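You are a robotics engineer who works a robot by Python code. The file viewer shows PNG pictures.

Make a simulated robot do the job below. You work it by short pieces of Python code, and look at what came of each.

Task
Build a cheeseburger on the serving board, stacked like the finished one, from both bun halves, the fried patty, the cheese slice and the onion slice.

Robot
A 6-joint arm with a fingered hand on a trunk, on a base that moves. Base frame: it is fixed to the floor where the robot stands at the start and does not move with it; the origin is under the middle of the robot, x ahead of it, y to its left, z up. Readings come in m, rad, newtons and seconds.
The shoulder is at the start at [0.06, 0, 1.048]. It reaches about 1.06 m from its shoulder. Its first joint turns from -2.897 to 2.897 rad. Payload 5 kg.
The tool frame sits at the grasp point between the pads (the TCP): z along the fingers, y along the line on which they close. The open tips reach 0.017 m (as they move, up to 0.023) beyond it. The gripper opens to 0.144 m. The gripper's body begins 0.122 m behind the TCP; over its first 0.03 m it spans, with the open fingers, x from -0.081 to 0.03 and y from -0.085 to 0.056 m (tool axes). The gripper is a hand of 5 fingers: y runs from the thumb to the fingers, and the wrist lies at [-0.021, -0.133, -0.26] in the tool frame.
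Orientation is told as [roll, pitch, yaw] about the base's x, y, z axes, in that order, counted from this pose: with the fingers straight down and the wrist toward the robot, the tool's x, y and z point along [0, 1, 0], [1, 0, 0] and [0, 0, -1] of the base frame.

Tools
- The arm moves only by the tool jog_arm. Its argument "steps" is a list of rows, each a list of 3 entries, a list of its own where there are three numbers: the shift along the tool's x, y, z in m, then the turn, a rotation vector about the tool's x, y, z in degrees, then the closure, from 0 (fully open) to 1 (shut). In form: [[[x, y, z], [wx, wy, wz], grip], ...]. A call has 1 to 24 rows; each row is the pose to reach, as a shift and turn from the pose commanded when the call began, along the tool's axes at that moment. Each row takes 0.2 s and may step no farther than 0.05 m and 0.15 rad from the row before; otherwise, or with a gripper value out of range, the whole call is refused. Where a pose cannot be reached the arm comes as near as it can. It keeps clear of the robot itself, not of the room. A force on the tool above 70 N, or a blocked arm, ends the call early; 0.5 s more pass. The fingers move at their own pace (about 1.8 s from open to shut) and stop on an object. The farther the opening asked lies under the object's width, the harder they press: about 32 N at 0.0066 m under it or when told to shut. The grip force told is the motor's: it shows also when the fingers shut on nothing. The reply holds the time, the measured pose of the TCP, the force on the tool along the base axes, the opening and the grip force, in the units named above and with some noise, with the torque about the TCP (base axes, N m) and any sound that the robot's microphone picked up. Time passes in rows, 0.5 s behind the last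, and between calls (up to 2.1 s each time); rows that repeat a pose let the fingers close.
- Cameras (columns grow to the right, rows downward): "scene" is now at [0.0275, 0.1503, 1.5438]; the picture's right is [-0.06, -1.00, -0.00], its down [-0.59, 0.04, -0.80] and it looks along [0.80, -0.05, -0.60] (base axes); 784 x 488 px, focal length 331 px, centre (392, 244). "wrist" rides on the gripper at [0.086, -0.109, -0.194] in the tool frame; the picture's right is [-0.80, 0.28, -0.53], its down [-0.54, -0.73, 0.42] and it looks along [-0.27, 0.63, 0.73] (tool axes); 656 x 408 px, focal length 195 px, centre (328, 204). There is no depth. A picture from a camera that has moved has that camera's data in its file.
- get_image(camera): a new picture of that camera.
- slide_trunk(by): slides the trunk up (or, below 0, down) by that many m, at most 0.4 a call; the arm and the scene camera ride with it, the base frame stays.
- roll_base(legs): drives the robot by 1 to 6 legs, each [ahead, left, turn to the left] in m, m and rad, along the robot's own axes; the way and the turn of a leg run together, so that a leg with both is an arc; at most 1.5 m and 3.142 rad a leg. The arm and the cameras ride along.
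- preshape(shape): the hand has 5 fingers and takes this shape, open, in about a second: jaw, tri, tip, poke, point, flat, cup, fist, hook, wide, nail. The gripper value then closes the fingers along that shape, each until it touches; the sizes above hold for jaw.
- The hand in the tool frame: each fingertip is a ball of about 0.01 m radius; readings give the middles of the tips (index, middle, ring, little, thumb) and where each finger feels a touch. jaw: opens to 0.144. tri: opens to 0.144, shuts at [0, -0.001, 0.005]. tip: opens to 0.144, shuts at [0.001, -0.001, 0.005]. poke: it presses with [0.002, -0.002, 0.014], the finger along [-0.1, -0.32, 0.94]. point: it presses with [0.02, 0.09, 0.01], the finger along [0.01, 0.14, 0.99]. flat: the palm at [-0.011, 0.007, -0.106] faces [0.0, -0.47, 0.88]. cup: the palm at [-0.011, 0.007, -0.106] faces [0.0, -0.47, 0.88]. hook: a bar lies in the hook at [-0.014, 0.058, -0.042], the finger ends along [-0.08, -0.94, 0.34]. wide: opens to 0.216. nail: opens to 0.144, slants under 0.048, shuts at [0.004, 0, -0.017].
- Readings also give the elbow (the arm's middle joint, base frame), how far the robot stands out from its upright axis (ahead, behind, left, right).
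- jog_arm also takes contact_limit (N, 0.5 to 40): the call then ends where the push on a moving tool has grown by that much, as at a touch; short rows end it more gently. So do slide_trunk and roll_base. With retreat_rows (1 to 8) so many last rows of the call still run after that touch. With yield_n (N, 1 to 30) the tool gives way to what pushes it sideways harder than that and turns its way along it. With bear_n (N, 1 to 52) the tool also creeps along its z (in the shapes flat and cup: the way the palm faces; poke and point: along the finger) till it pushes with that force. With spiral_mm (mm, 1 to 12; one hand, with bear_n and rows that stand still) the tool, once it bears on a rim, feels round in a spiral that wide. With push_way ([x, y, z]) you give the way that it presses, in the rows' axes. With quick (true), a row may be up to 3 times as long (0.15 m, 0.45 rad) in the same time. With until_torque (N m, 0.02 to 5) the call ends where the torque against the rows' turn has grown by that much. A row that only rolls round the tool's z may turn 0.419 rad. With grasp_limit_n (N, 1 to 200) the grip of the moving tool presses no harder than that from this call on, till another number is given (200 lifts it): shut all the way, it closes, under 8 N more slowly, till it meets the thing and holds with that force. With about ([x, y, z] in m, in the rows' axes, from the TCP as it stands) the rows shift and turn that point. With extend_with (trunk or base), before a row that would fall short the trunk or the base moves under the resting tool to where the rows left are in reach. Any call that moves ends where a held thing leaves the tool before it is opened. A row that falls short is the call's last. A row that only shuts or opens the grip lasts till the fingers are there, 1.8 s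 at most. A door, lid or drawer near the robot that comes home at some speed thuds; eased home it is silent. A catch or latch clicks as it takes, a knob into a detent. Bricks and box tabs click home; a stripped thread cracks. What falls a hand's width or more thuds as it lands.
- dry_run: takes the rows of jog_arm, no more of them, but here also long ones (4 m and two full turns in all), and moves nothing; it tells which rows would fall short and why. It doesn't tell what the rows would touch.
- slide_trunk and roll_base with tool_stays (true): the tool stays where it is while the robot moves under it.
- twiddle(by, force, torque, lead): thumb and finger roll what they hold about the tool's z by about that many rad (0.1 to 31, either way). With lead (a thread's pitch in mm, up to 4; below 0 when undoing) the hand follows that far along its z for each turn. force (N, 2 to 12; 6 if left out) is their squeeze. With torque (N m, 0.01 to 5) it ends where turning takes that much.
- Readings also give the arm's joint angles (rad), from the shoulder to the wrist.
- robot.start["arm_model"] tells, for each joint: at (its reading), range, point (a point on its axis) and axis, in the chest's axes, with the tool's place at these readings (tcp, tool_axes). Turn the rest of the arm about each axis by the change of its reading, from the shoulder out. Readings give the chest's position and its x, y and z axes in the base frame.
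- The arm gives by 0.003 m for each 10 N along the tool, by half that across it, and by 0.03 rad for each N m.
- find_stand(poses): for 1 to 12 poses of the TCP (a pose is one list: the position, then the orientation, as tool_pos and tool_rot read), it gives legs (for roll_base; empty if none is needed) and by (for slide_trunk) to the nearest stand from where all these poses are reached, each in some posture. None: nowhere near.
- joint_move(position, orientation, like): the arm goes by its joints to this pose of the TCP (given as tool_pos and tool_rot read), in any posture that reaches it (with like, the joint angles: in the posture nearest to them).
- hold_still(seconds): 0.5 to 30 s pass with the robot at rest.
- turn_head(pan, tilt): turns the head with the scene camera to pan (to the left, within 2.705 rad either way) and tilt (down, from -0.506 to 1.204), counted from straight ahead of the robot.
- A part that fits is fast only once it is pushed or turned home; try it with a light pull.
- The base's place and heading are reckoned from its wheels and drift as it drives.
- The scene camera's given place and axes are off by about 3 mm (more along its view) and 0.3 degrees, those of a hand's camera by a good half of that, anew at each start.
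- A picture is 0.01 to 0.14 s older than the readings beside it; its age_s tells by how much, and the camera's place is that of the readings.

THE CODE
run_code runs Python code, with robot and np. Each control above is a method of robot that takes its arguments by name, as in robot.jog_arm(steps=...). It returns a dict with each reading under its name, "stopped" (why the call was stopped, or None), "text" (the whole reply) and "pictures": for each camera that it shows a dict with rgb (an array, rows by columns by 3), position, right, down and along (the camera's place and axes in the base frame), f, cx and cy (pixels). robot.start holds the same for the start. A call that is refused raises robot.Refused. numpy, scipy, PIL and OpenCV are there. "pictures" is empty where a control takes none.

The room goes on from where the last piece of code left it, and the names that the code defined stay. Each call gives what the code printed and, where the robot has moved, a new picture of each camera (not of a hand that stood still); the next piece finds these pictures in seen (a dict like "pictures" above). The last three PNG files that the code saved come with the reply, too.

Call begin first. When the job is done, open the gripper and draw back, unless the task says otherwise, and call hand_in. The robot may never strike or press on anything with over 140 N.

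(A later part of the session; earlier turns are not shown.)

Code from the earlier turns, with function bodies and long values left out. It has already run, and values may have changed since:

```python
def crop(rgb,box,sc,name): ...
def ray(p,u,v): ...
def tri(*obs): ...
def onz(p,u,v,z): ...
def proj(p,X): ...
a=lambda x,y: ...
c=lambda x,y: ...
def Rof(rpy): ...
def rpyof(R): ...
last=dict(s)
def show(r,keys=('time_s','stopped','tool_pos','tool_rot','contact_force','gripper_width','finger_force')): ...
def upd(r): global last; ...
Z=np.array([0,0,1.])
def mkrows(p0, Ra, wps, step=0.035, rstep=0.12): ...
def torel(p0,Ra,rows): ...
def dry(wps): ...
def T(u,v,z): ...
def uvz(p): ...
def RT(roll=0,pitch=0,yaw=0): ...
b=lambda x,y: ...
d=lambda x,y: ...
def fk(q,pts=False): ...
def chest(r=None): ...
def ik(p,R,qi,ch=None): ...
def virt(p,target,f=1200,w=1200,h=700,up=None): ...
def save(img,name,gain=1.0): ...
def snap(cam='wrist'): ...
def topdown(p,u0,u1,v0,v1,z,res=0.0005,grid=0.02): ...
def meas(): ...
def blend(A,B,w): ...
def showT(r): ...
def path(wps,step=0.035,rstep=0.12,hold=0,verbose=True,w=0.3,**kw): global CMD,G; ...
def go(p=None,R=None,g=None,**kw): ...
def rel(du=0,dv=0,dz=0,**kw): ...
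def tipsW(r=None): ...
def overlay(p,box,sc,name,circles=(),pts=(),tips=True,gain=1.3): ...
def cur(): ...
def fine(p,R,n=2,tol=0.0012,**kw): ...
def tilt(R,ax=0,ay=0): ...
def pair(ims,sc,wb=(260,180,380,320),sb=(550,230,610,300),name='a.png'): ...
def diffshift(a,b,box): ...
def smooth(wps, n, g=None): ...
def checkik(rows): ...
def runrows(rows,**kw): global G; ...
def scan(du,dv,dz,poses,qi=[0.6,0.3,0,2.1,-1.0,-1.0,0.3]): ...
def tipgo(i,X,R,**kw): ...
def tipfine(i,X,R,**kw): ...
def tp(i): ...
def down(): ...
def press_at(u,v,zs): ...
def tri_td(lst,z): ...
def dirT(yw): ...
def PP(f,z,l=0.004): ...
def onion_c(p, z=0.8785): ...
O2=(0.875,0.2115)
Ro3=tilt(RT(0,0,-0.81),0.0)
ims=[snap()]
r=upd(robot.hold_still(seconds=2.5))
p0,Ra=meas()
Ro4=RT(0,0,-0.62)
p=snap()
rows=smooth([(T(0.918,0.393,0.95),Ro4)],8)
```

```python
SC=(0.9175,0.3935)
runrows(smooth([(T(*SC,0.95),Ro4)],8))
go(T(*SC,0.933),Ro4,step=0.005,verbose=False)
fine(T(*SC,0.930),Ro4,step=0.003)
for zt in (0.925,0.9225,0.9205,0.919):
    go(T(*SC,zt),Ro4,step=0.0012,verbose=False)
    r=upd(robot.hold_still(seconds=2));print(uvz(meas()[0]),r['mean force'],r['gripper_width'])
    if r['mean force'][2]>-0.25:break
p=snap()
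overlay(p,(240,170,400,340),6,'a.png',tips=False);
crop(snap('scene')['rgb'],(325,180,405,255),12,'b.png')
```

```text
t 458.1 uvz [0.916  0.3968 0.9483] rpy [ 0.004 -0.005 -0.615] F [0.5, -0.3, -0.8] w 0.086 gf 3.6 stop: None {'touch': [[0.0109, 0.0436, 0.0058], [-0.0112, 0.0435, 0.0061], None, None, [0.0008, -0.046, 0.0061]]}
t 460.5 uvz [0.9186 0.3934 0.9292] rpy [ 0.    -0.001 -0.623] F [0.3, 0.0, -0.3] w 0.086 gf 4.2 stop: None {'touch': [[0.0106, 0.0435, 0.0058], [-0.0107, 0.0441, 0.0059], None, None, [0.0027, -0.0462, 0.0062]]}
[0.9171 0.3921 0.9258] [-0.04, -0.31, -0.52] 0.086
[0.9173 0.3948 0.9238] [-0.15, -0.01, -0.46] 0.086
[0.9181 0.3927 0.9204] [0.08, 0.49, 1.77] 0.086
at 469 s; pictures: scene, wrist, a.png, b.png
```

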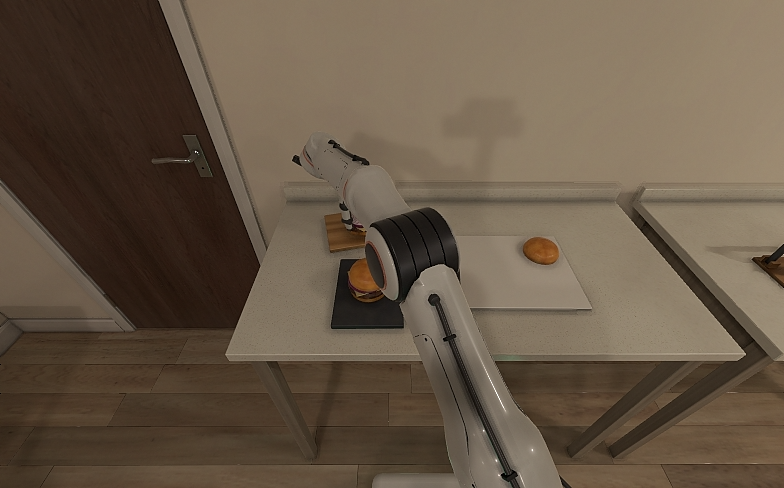

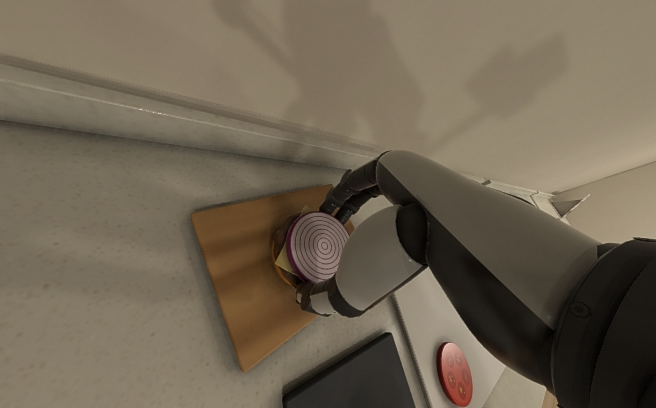

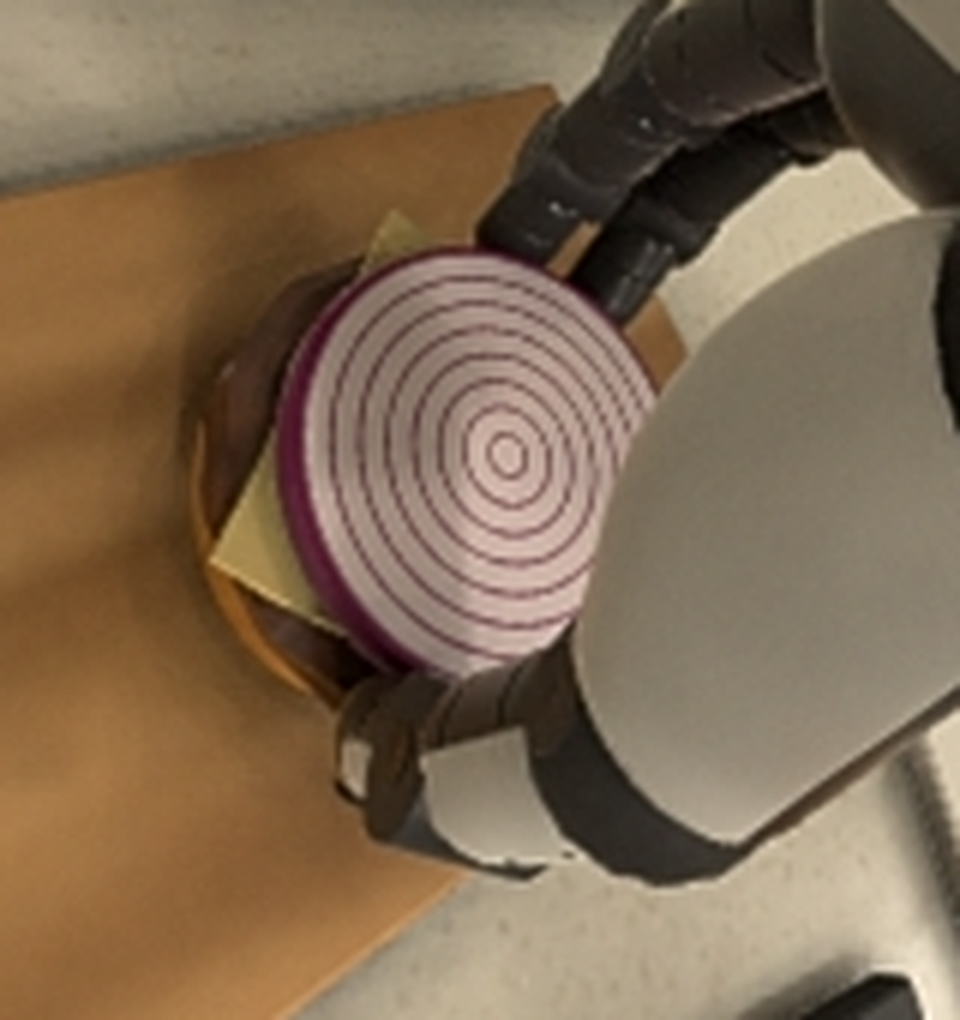

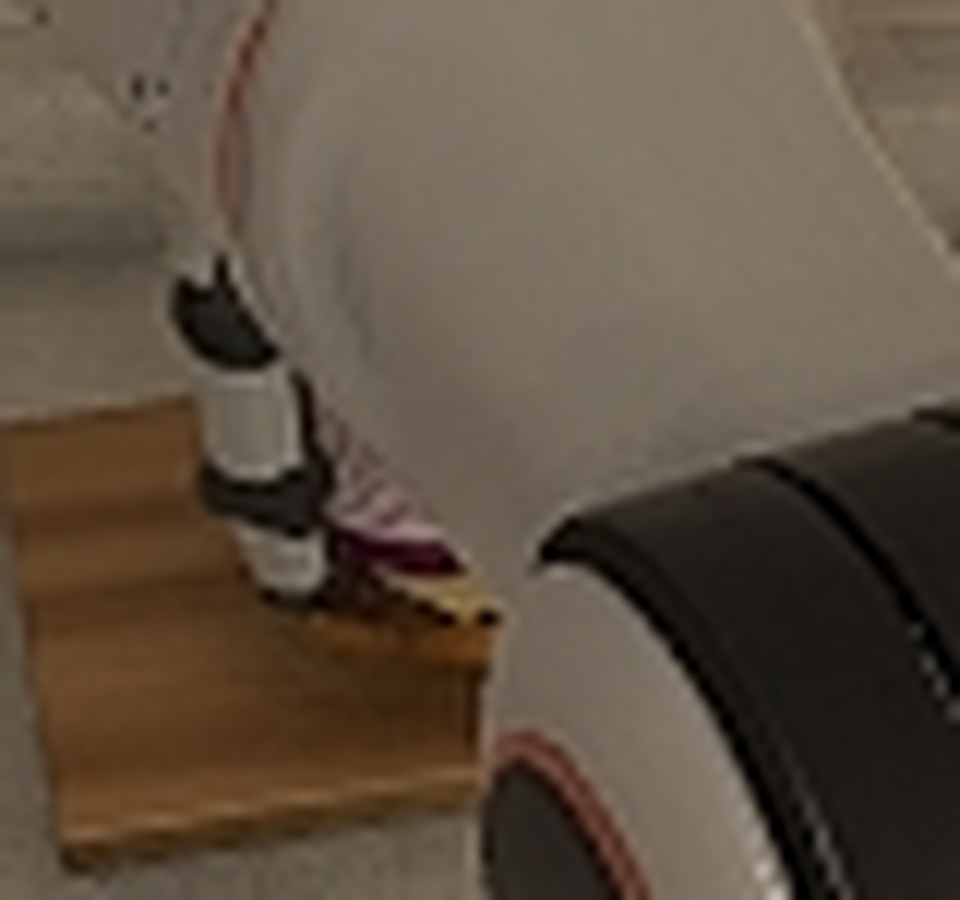

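```python
p0,Ra=cur()
runrows([(p0+Z*0.001,Ra,g) for g in (0.37,0.33,0.28,0.2,0.15,0.15)],grasp_limit_n=10)
rel(dz=0.045,step=0.01)
runrows(smooth([(T(0.885,0.30,0.99),RT(0,0,-0.3))],8))
p=snap()
save(topdown(p,0.83,1.01,0.30,0.48,0.920,0.00025,0.02),'b.png')
TB=(0.815,-0.123)
Rt=RT(0,0,0.75)
rows=smooth([(T(0.83,0.05,1.0),RT(0,0,0.3)),(T(0.80,-0.14,0.97),Rt)],20);Q=checkik(rows)
if Q[:,7].max()<1e-3:
    runrows(rows);pt1=snap()
    save(topdown(pt1,0.74,0.92,-0.22,-0.04,0.8695,0.00025,0.02),'a.png')
```

```text
t 471.6 uvz [0.9181 0.3924 0.9202] rpy [ 0.     0.001 -0.629] F [0.1, -0.9, 0.0] w 0.1228 gf 0.0 stop: None {}
t 473.1 uvz [0.9174 0.392  0.9643] rpy [ 0.     0.001 -0.629] F [0.1, 0.8, 0.0] w 0.1228 gf 0.2 stop: None {}
t 475.0 uvz [0.8864 0.301  0.9925] rpy [-0.001 -0.003 -0.298] F [0.1, -0.2, -0.1] w 0.1228 gf 0.0 stop: None {}
max err 0.0 max step [0.08 0.05 0.   0.07 0.17 0.1  0.27] min|q5| 0.66 end [ 0.62  0.76  0.    1.02  0.22  1.52 -1.98]
t 480.0 uvz [ 0.8007 -0.1416  0.9673] rpy [ 0.003 -0.001  0.752] F [-0.6, 0.9, 0.2] w 0.1228 gf 0.0 stop: None {}
at 480 s; pictures: scene, wrist, b.png, a.png
```

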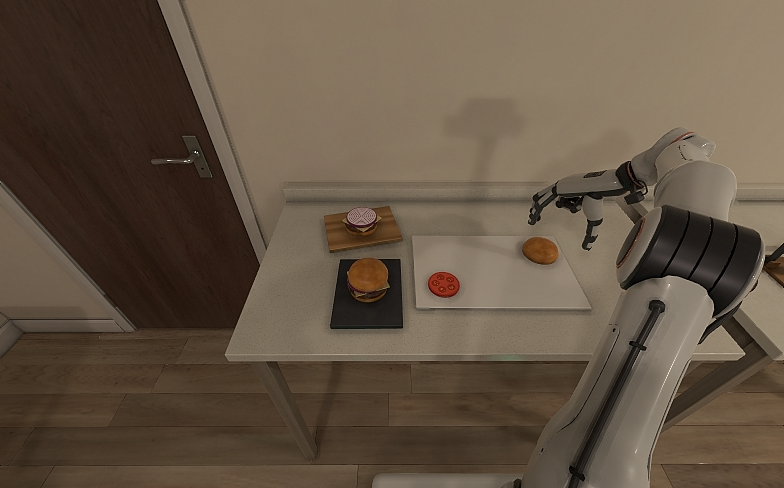

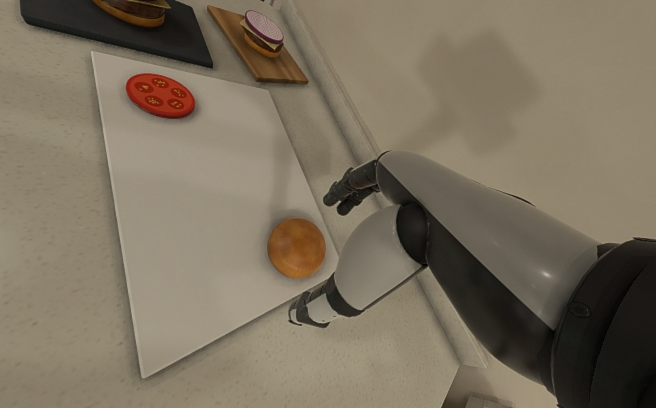

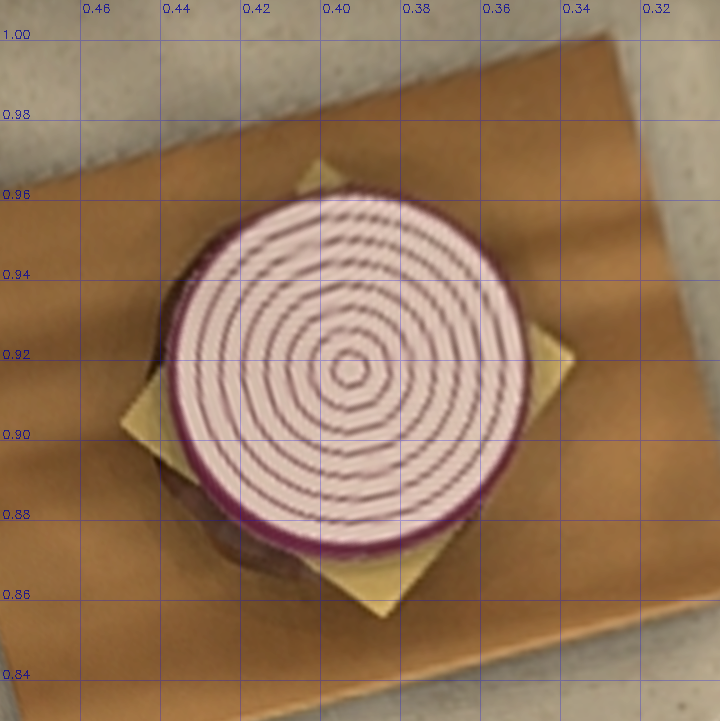

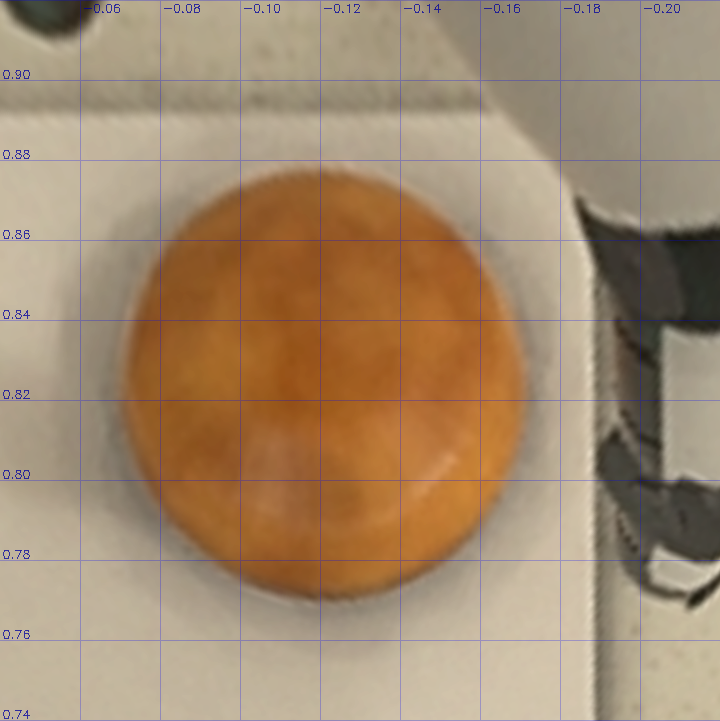

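```python
TB=(0.818,-0.121);TC=(0.872,-0.168)
Rt=tilt(RT(0,0,0.68),-0.005)
q=last['joint angles']
for X in (T(*TB,0.888),T(*TC,0.888),T(*TC,0.878),T(*TC,0.93),T(*TC,0.97)):
    q,e=ik(X,Rt,q);print(q.round(2),round(e,4))
dry([(T(*TB,0.888),Rt),(T(*TC,0.878),Rt),(T(*TC,0.95),Rt)])
```

```text
[ 0.58  0.8   0.    1.16  0.36  1.26 -1.92] 0.0
[ 0.59  1.11  0.    0.61  0.21  1.5  -1.85] 0.0
[ 0.59  1.12  0.    0.63  0.22  1.48 -1.86] 0.0
[ 0.59  1.11  0.    0.51  0.16  1.61 -1.83] 0.0
[ 0.59  1.19  0.    0.27  0.07  1.78 -1.81] 0.0
every row is in reach
fingertips at the last pose, as now bent (base frame): [[0.924, 0.05, 0.946], [0.943, 0.033, 0.946], [0.907, -0.043, 1.031], [0.919, -0.056, 1.04], [0.84, -0.068, 0.948]]
at 480 s; pictures: scene, wrist
```

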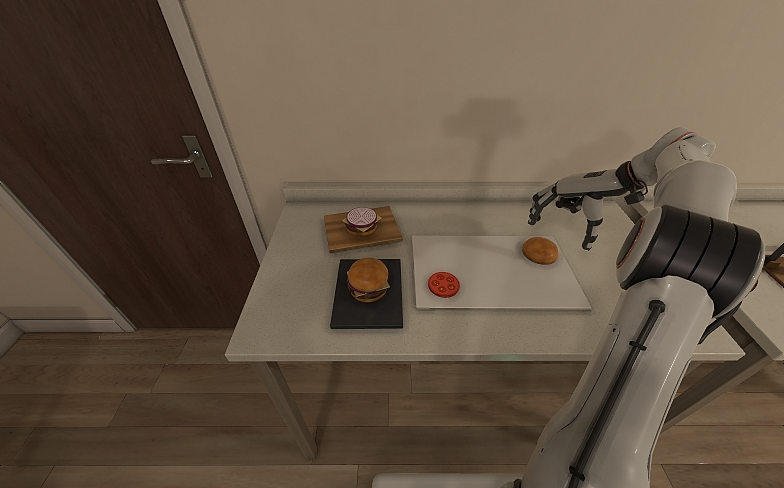

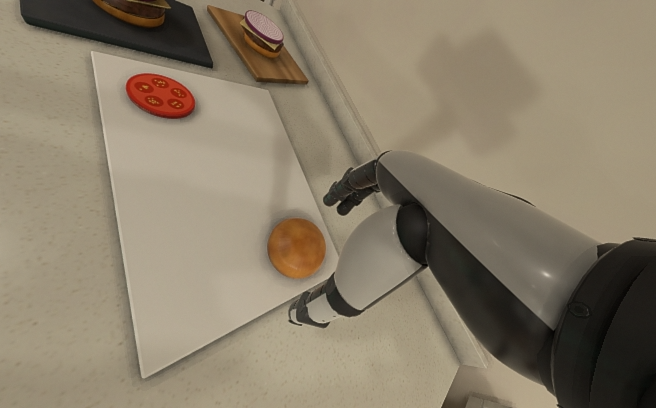

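```python
go(T(*TB,0.93),Rt,step=0.012,g=0.15)
go(T(*TB,0.897),Rt,step=0.008,verbose=False)
fine(T(*TB,0.894),Rt,step=0.003)
r=go(T(*TB,0.878),Rt,step=0.0012,contact_limit=2.5)
go(T(*TB,0.8882),Rt,step=0.001)
ims=[snap()];sc=[snap('scene')]
r=go(g=0.395,hold=8,grasp_limit_n=4);print(r['fingertips'][0],r['fingertips'][4])
r=upd(robot.hold_still(seconds=1));showT(r)
ims.append(snap());sc.append(snap('scene'))
r=go(T(0.836,-0.1367,0.8882),Rt,step=0.003)
ims.append(snap());sc.append(snap('scene'))
pair(ims,sc,sb=(512,215,572,275))
```

```text
t 481.3 uvz [ 0.8178 -0.1189  0.932 ] rpy [-0.002 -0.001  0.682] F [0.0, -0.5, -0.4] w 0.1228 gf 0.0 stop: None {}
t 484.0 uvz [ 0.818  -0.1227  0.8931] rpy [0.    0.    0.673] F [0.0, -0.4, -0.1] w 0.1228 gf 0.1 stop: None {}
t 486.4 uvz [ 0.8182 -0.121   0.8852] rpy [-0.007 -0.012  0.683] F [-0.5, -0.1, 1.1] w 0.1229 gf 0.1 stop: stopped in row 10: the force on the tool changed by as much as was asked; the commanded pose now lies on the row's line, as far along as the tool got {'touch': [None, [-0.0161, 0.0726, 0.016], None, None, None]}
t 487.6 uvz [ 0.8183 -0.1202  0.8885] rpy [ 0.    -0.003  0.682] F [0.6, -0.2, -0.4] w 0.123 gf 0.0 stop: None {}
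t 490.5 uvz [ 0.8183 -0.1202  0.8883] rpy [ 0.    -0.003  0.682] F [-0.1, 1.1, 0.7] w 0.0844 gf 0.7 stop: None {}
[0.0117, 0.0537, 0.0065] [0.0003, -0.0532, 0.0047]
t 491.5 uvz [ 0.8183 -0.1202  0.8883] rpy [ 0.    -0.003  0.682] F [-0.4, -0.3, -0.3] w 0.0843 gf 0.4 stop: None {}
t 493.8 uvz [ 0.8353 -0.1379  0.8884] rpy [ 0.01  -0.003  0.677] F [-0.2, 0.1, 0.6] w 0.0838 gf 0.5 stop: None {}
at 494 s; pictures: scene, wrist, a.png
```

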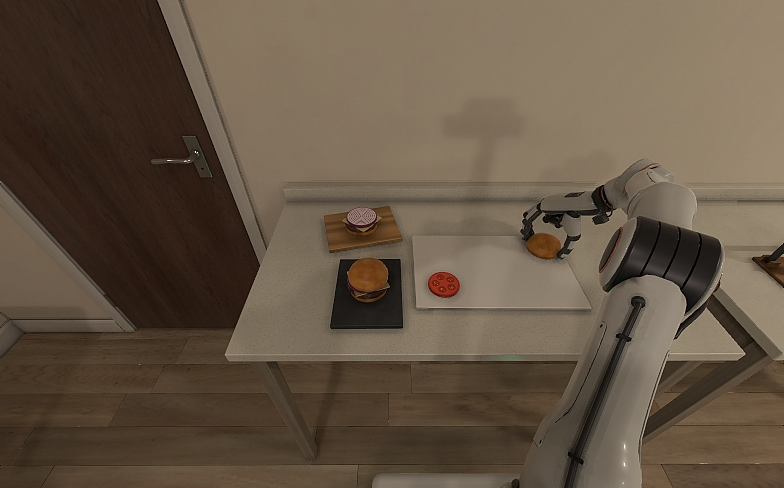

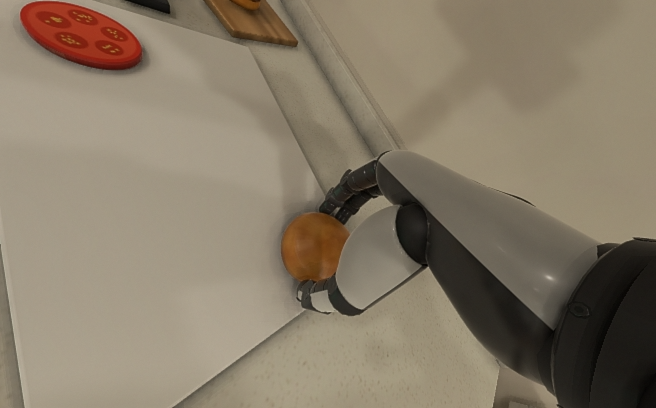

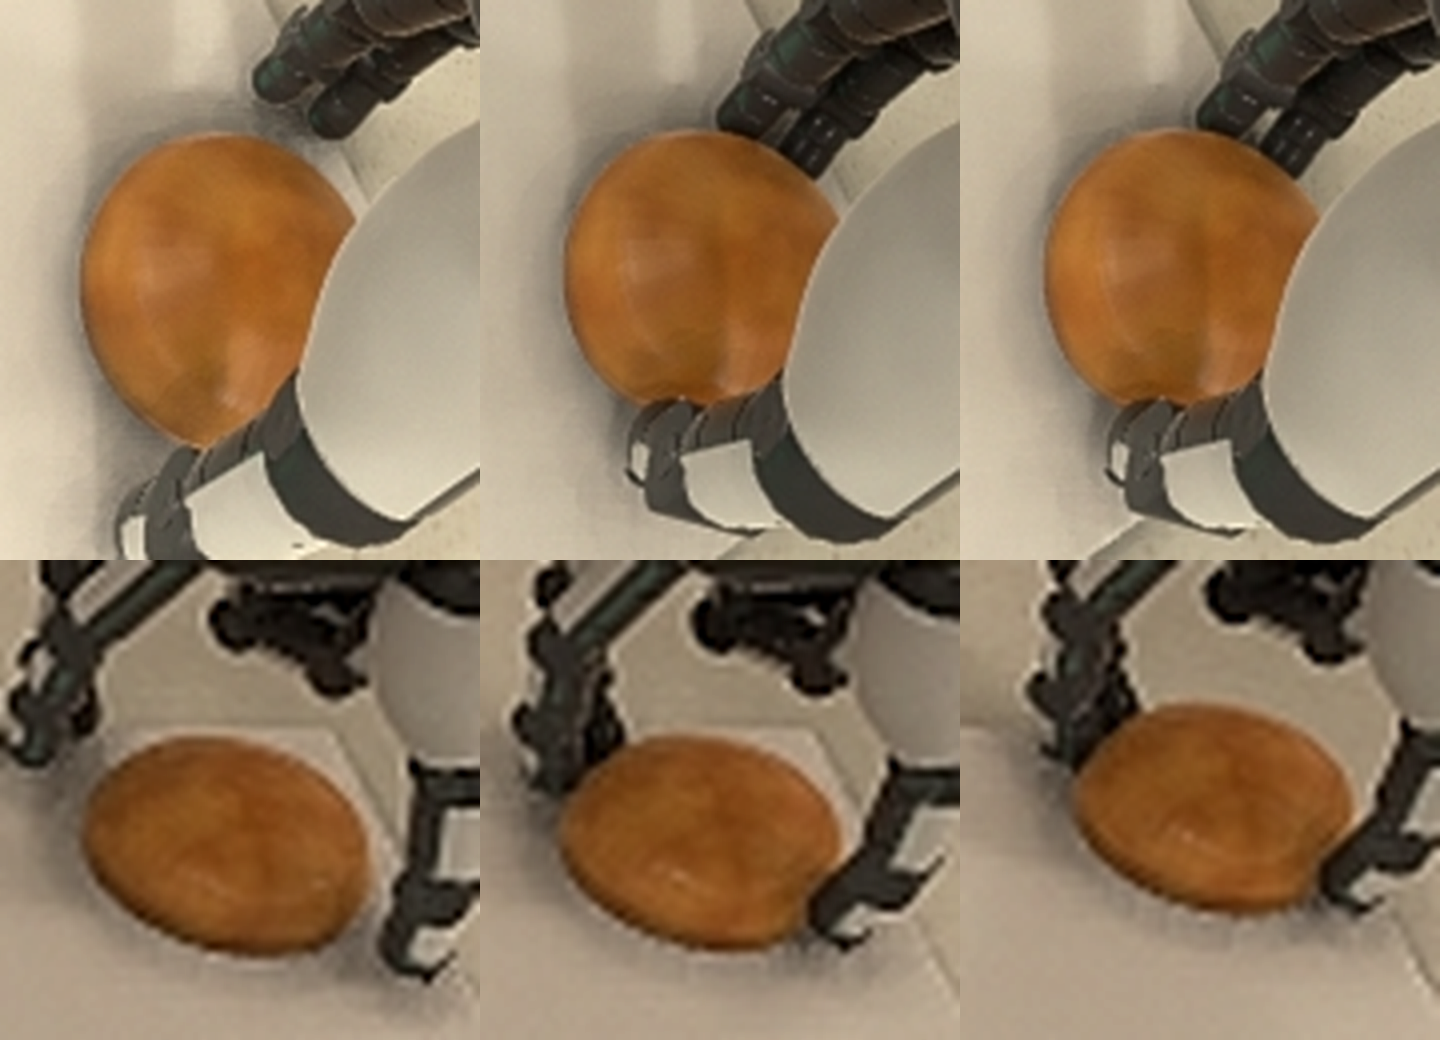

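```python
r=go(T(*TC,0.8882),Rt,step=0.0035)
fine(T(*TC,0.8882),Rt,step=0.002,n=1)
ims=[snap()];sc=[snap('scene')]
go(g=0.2,hold=2,grasp_limit_n=10)
ims.append(snap());sc.append(snap('scene'))
save(topdown(ims[-1],0.80,0.95,-0.25,-0.09,0.8695,0.00025,0.01),'b.png')
r=go(T(*TC,0.8785),Rt,step=0.0012,contact_limit=2.5)
ims.append(snap());sc.append(snap('scene'))
print(np.array([uvz(x) for x in tipsW()]))
pair(ims,sc,sb=(520,205,580,265))
```

```text
t 497.0 uvz [ 0.8719 -0.1667  0.8891] rpy [-0.003 -0.005  0.677] F [-0.2, -1.0, 0.2] w 0.0838 gf 0.8 stop: None {}
t 497.5 uvz [ 0.8727 -0.1678  0.8881] rpy [-0.002 -0.005  0.678] F [0.6, -0.4, -0.1] w 0.0838 gf 0.4 stop: None {}
t 498.9 uvz [ 0.8727 -0.1678  0.8882] rpy [-0.002 -0.005  0.678] F [0.4, 0.4, 0.5] w 0.1163 gf 0.0 stop: None {}
t 501.0 uvz [ 0.8736 -0.1682  0.8788] rpy [ 0.    -0.005  0.687] F [0.5, 0.2, 0.4] w 0.1163 gf 0.0 stop: None {}
[[ 0.9171 -0.1151  0.8727]
 [ 0.9334 -0.136   0.8728]
 [ 0.8878 -0.2016  0.957 ]
 [ 0.8967 -0.2164  0.967 ]
 [ 0.8203 -0.2112  0.8745]]
at 501 s; pictures: scene, wrist, b.png, a.png
```

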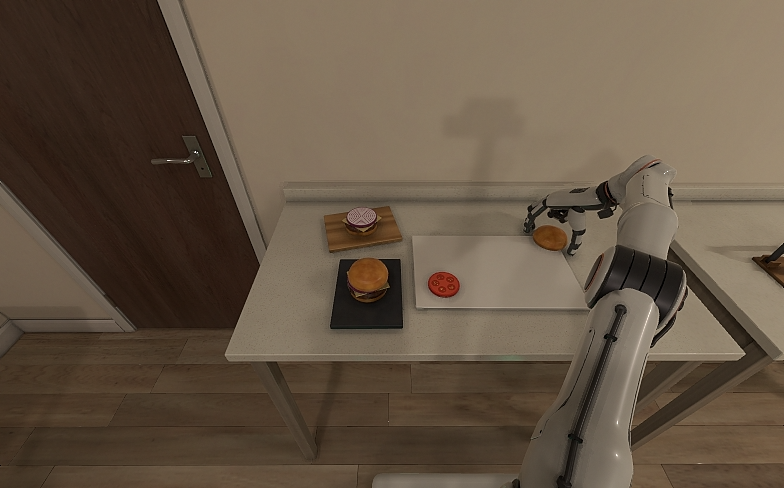

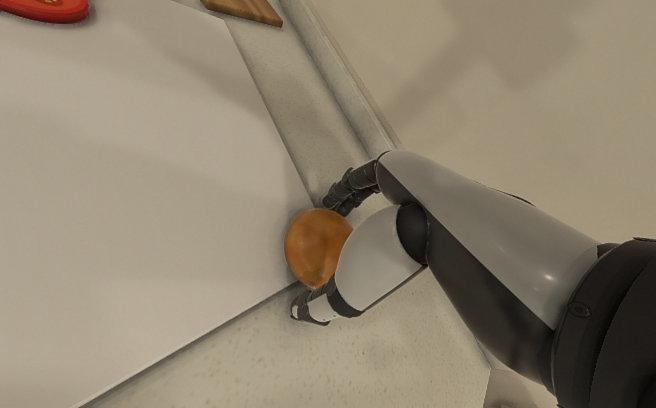

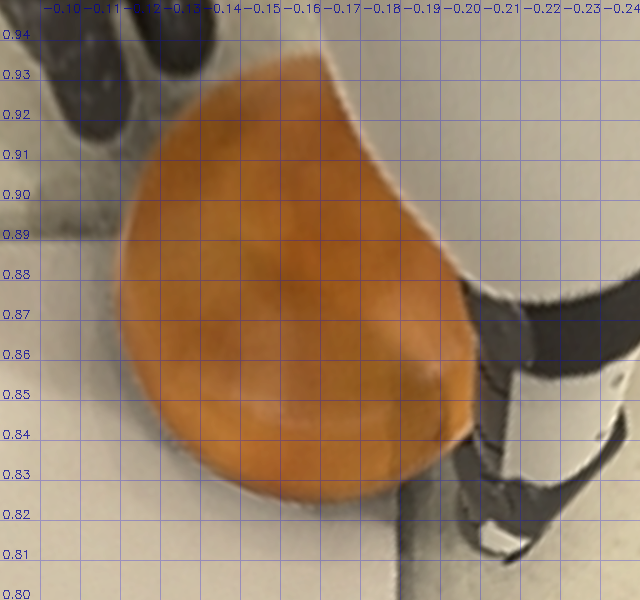

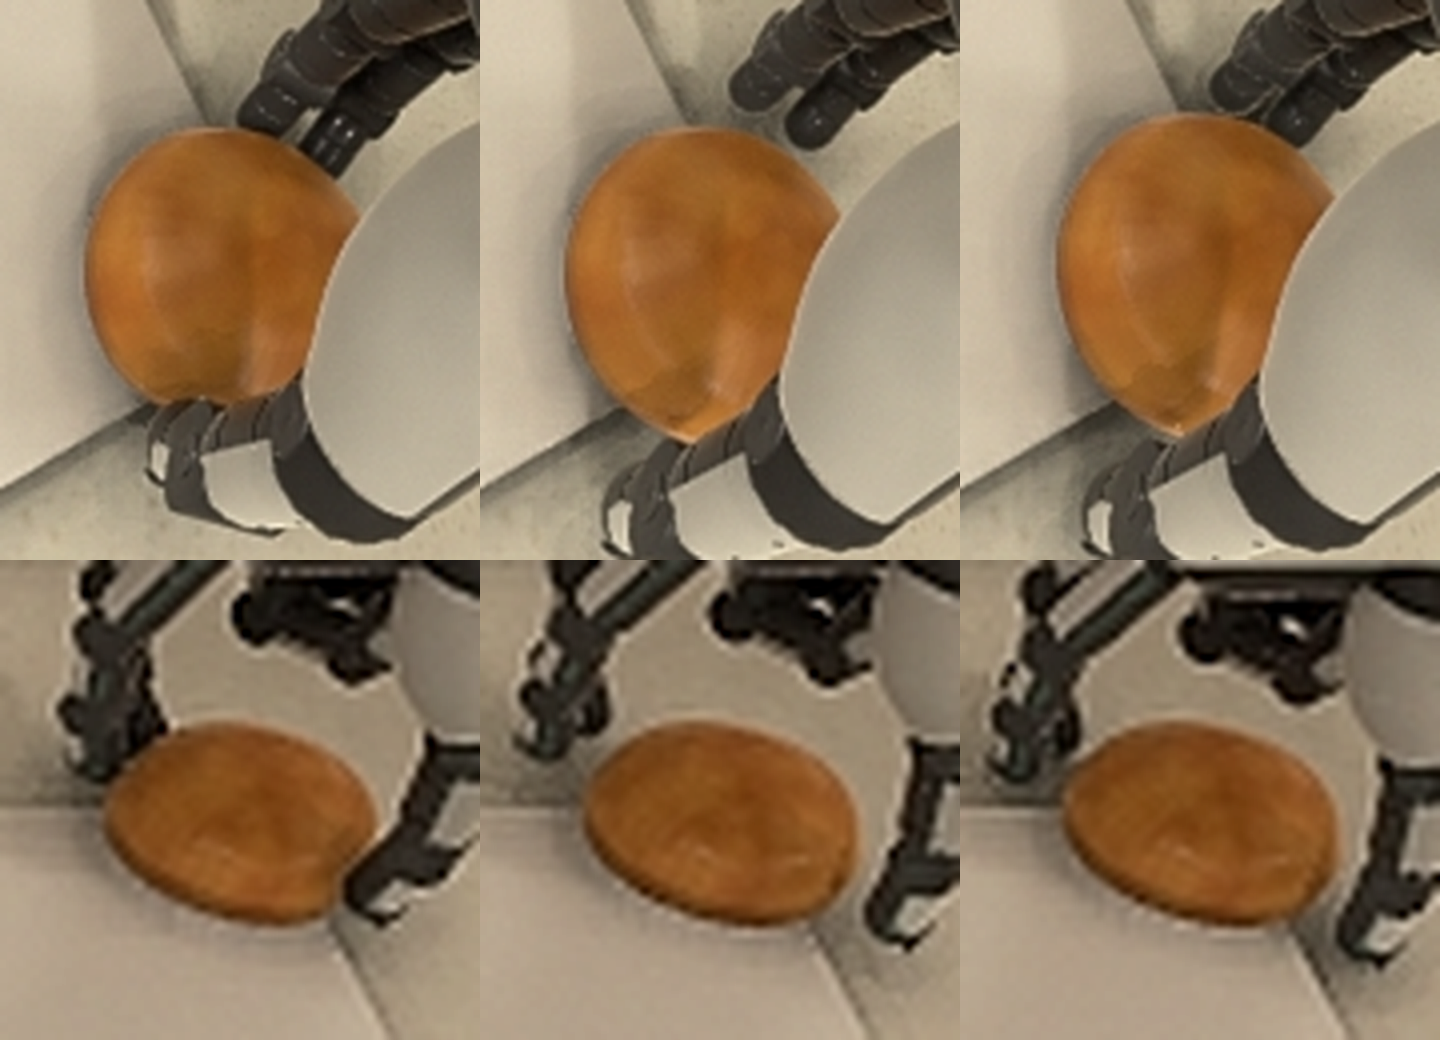

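```python
r=go(g=0.44,hold=8,grasp_limit_n=4);print(r['fingertips'][0],r['fingertips'][4])
r=upd(robot.hold_still(seconds=1));showT(r)
ims=[snap()];sc=[snap('scene')]
r=go(meas()[0]+Z*0.028,Rt,step=0.004)
ims.append(snap());sc.append(snap('scene'))
r=upd(robot.hold_still(seconds=3));showT(r);print(r['mean force'])
ims.append(snap());sc.append(snap('scene'))
pair(ims,sc,sb=(520,200,580,265))
```

```text
t 503.6 uvz [ 0.8737 -0.1679  0.8787] rpy [ 0.    -0.004  0.686] F [0.8, -0.5, 0.6] w 0.0761 gf 0.6 stop: None {'touch': [[0.018, 0.0409, 0.0075], None, None, None, [0.0049, -0.0568, 0.0168]]}
[0.0117, 0.0479, 0.0069] [-0.0002, -0.0495, 0.0056]
t 504.6 uvz [ 0.8737 -0.168   0.8787] rpy [ 0.    -0.004  0.686] F [0.7, 0.7, 1.0] w 0.076 gf 0.9 stop: None {'touch': [[0.018, 0.0409, 0.0081], None, None, None, [0.0057, -0.0559, 0.0174]]}
t 506.6 uvz [ 0.8702 -0.1692  0.9061] rpy [ 0.    -0.005  0.679] F [0.6, -0.5, -0.3] w 0.0759 gf 0.9 stop: None {}
t 509.6 uvz [ 0.8704 -0.1692  0.9061] rpy [ 0.    -0.005  0.679] F [1.1, -0.7, 0.1] w 0.0759 gf 0.1 stop: None {}
[-0.01, 0.0, -0.34]
at 510 s; pictures: scene, wrist, a.png
```

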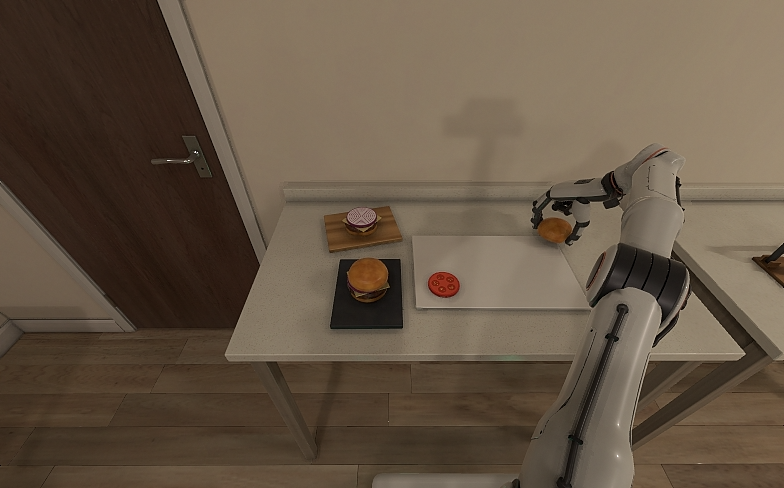

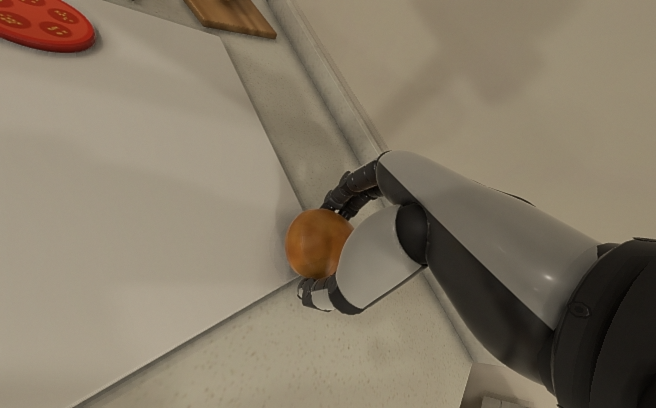

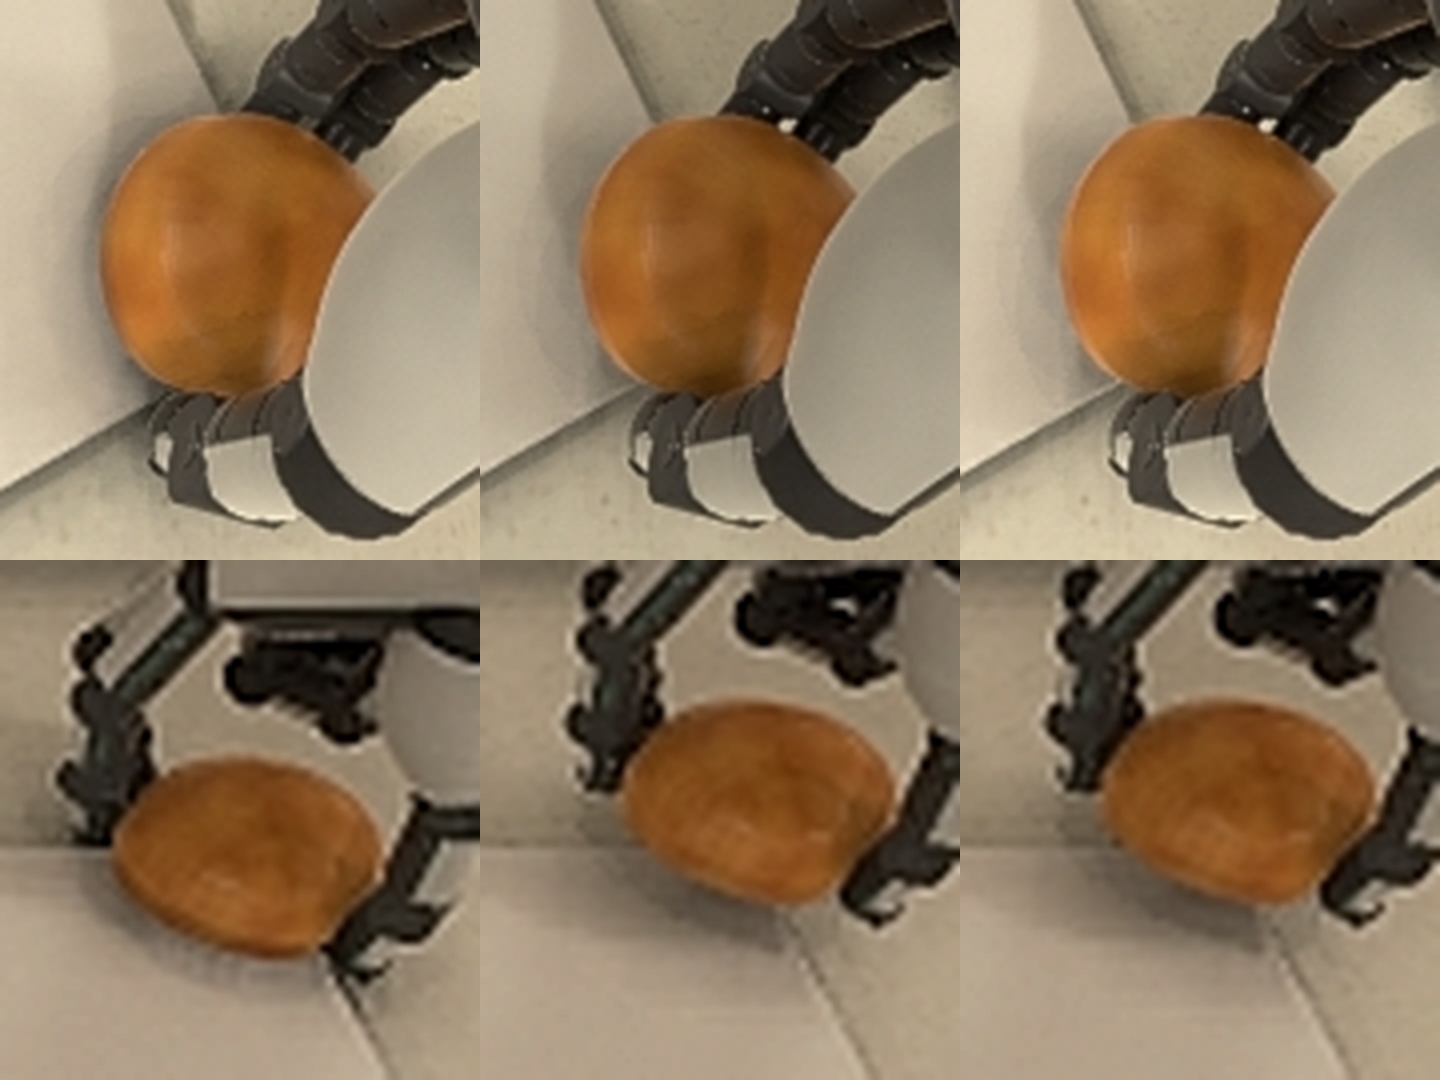

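```python
Rs=tilt(RT(0,0,0.85),-0.005)
SC=(0.9178,0.393)
Xs=T(*SC,0)+dirT(0.85)*0.002
rows=smooth([(T(0.85,-0.13,0.945),Rt),(T(0.85,0.10,0.975),RT(0,0,0.75)),(T(0.88,0.27,0.975),Rs)],24);Q=checkik(rows)
if Q[:,7].max()<1e-3:
    r=runrows(rows)
    p=snap()
    save(topdown(p,0.83,1.01,0.30,0.48,0.920,0.00025,0.02),'b.png')
    if not r['stopped']:
        r=runrows(smooth([(Xs+Z*0.965,Rs)],10))
        p=snap()
        overlay(p,(240,170,400,340),6,'a.png',[(*SC,0.92,0.045),(*SC,meas()[0][2]-0.009,0.048)],tips=False);
```

```text
max err 0.0 max step [0.04 0.06 0.   0.08 0.02 0.04 0.04] min|q5| 1.07 end [-0.01  0.64  0.    1.21  0.31  1.07 -1.4 ]
t 515.4 uvz [0.8818 0.2712 0.977 ] rpy [-0.003 -0.011  0.845] F [0.0, 1.5, -0.1] w 0.0759 gf 0.5 stop: None {}
t 517.8 uvz [0.9192 0.3924 0.9644] rpy [0.003 0.    0.855] F [0.6, 0.1, -0.2] w 0.0759 gf 1.0 stop: None {}
at 518 s; pictures: scene, wrist, b.png, a.png
```

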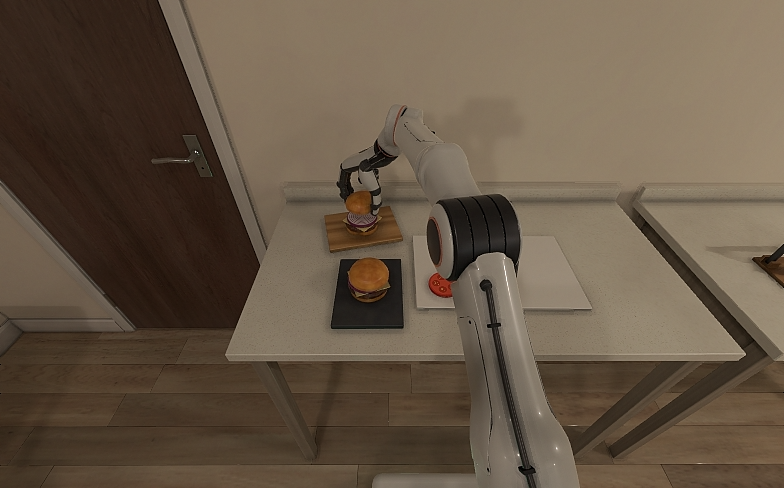

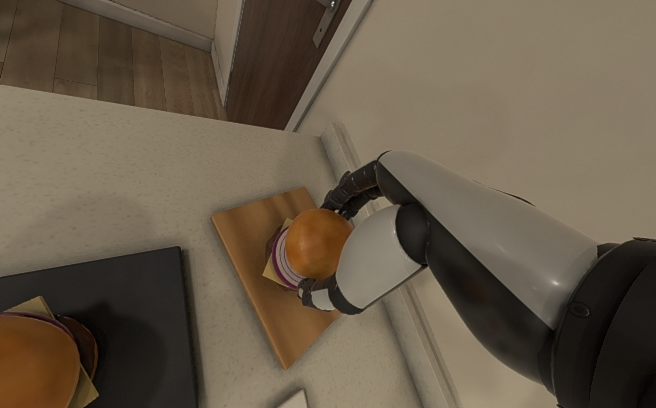

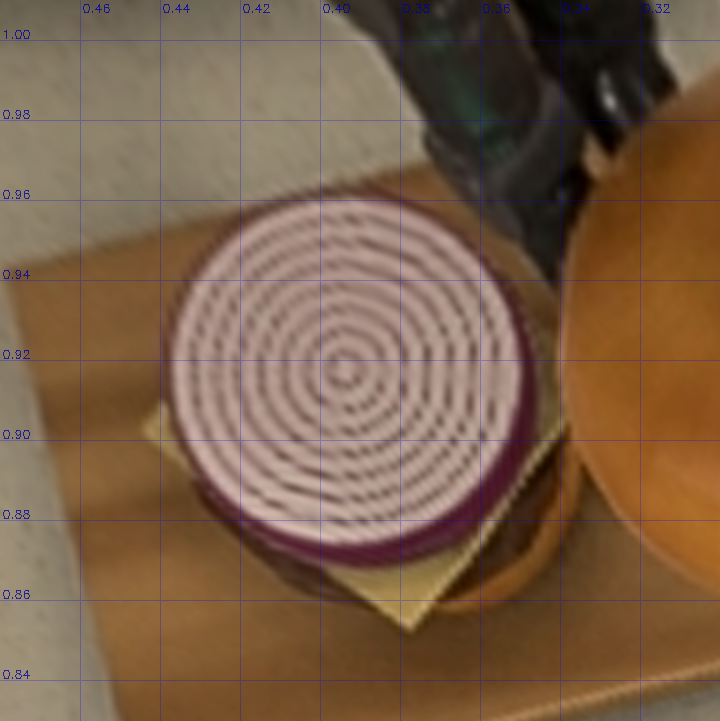

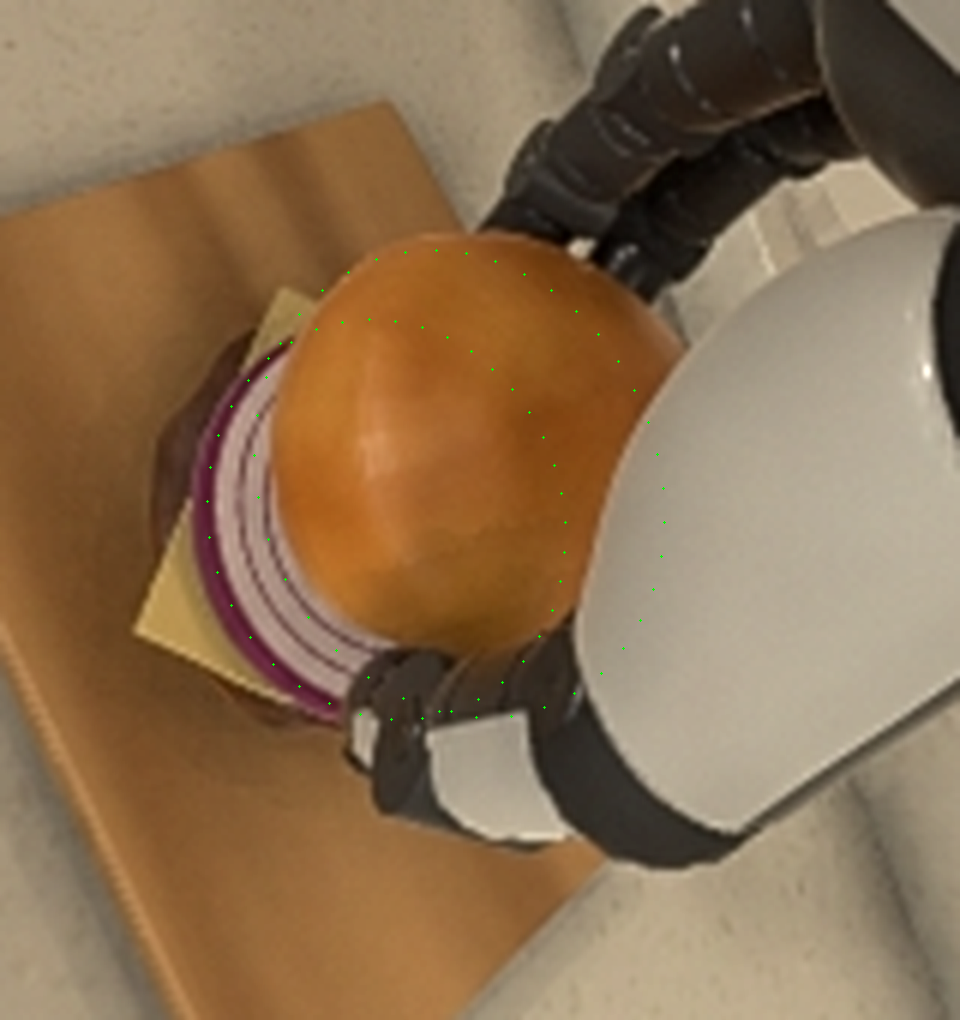

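```python
go(Xs+Z*0.946,Rs,step=0.005,verbose=False)
fine(Xs+Z*0.943,Rs,step=0.003)
for zt in (0.938,0.9355,0.9335):
    r=go(Xs+Z*zt,Rs,step=0.0012,verbose=False)
    r=upd(robot.hold_still(seconds=1.5));print(uvz(meas()[0]),r['mean force'],r.get('touch'))
    if r['mean force'][2]>0.0 or r.get('touch') or meas()[0][2]<0.9345:break
p=snap()
overlay(p,(240,170,400,340),6,'a.png',tips=False);
crop(snap('scene')['rgb'],(325,180,405,255),12,'b.png')
```

```text
t 519.9 uvz [0.9191 0.3941 0.942 ] rpy [ 0.    -0.002  0.855] F [-0.6, 0.7, -0.3] w 0.0759 gf 0.6 stop: None {}
[0.9184 0.3965 0.9381] [-0.08, 0.27, -0.42] None
[0.9195 0.3934 0.9361] [-0.16, -0.02, -0.02] None
[0.9184 0.3961 0.9337] [0.15, 0.13, 1.53] [None, [-0.0118, 0.0409, 0.0123], None, None, [-0.0006, -0.0482, 0.0141]]
at 527 s; pictures: scene, wrist, a.png, b.png
```

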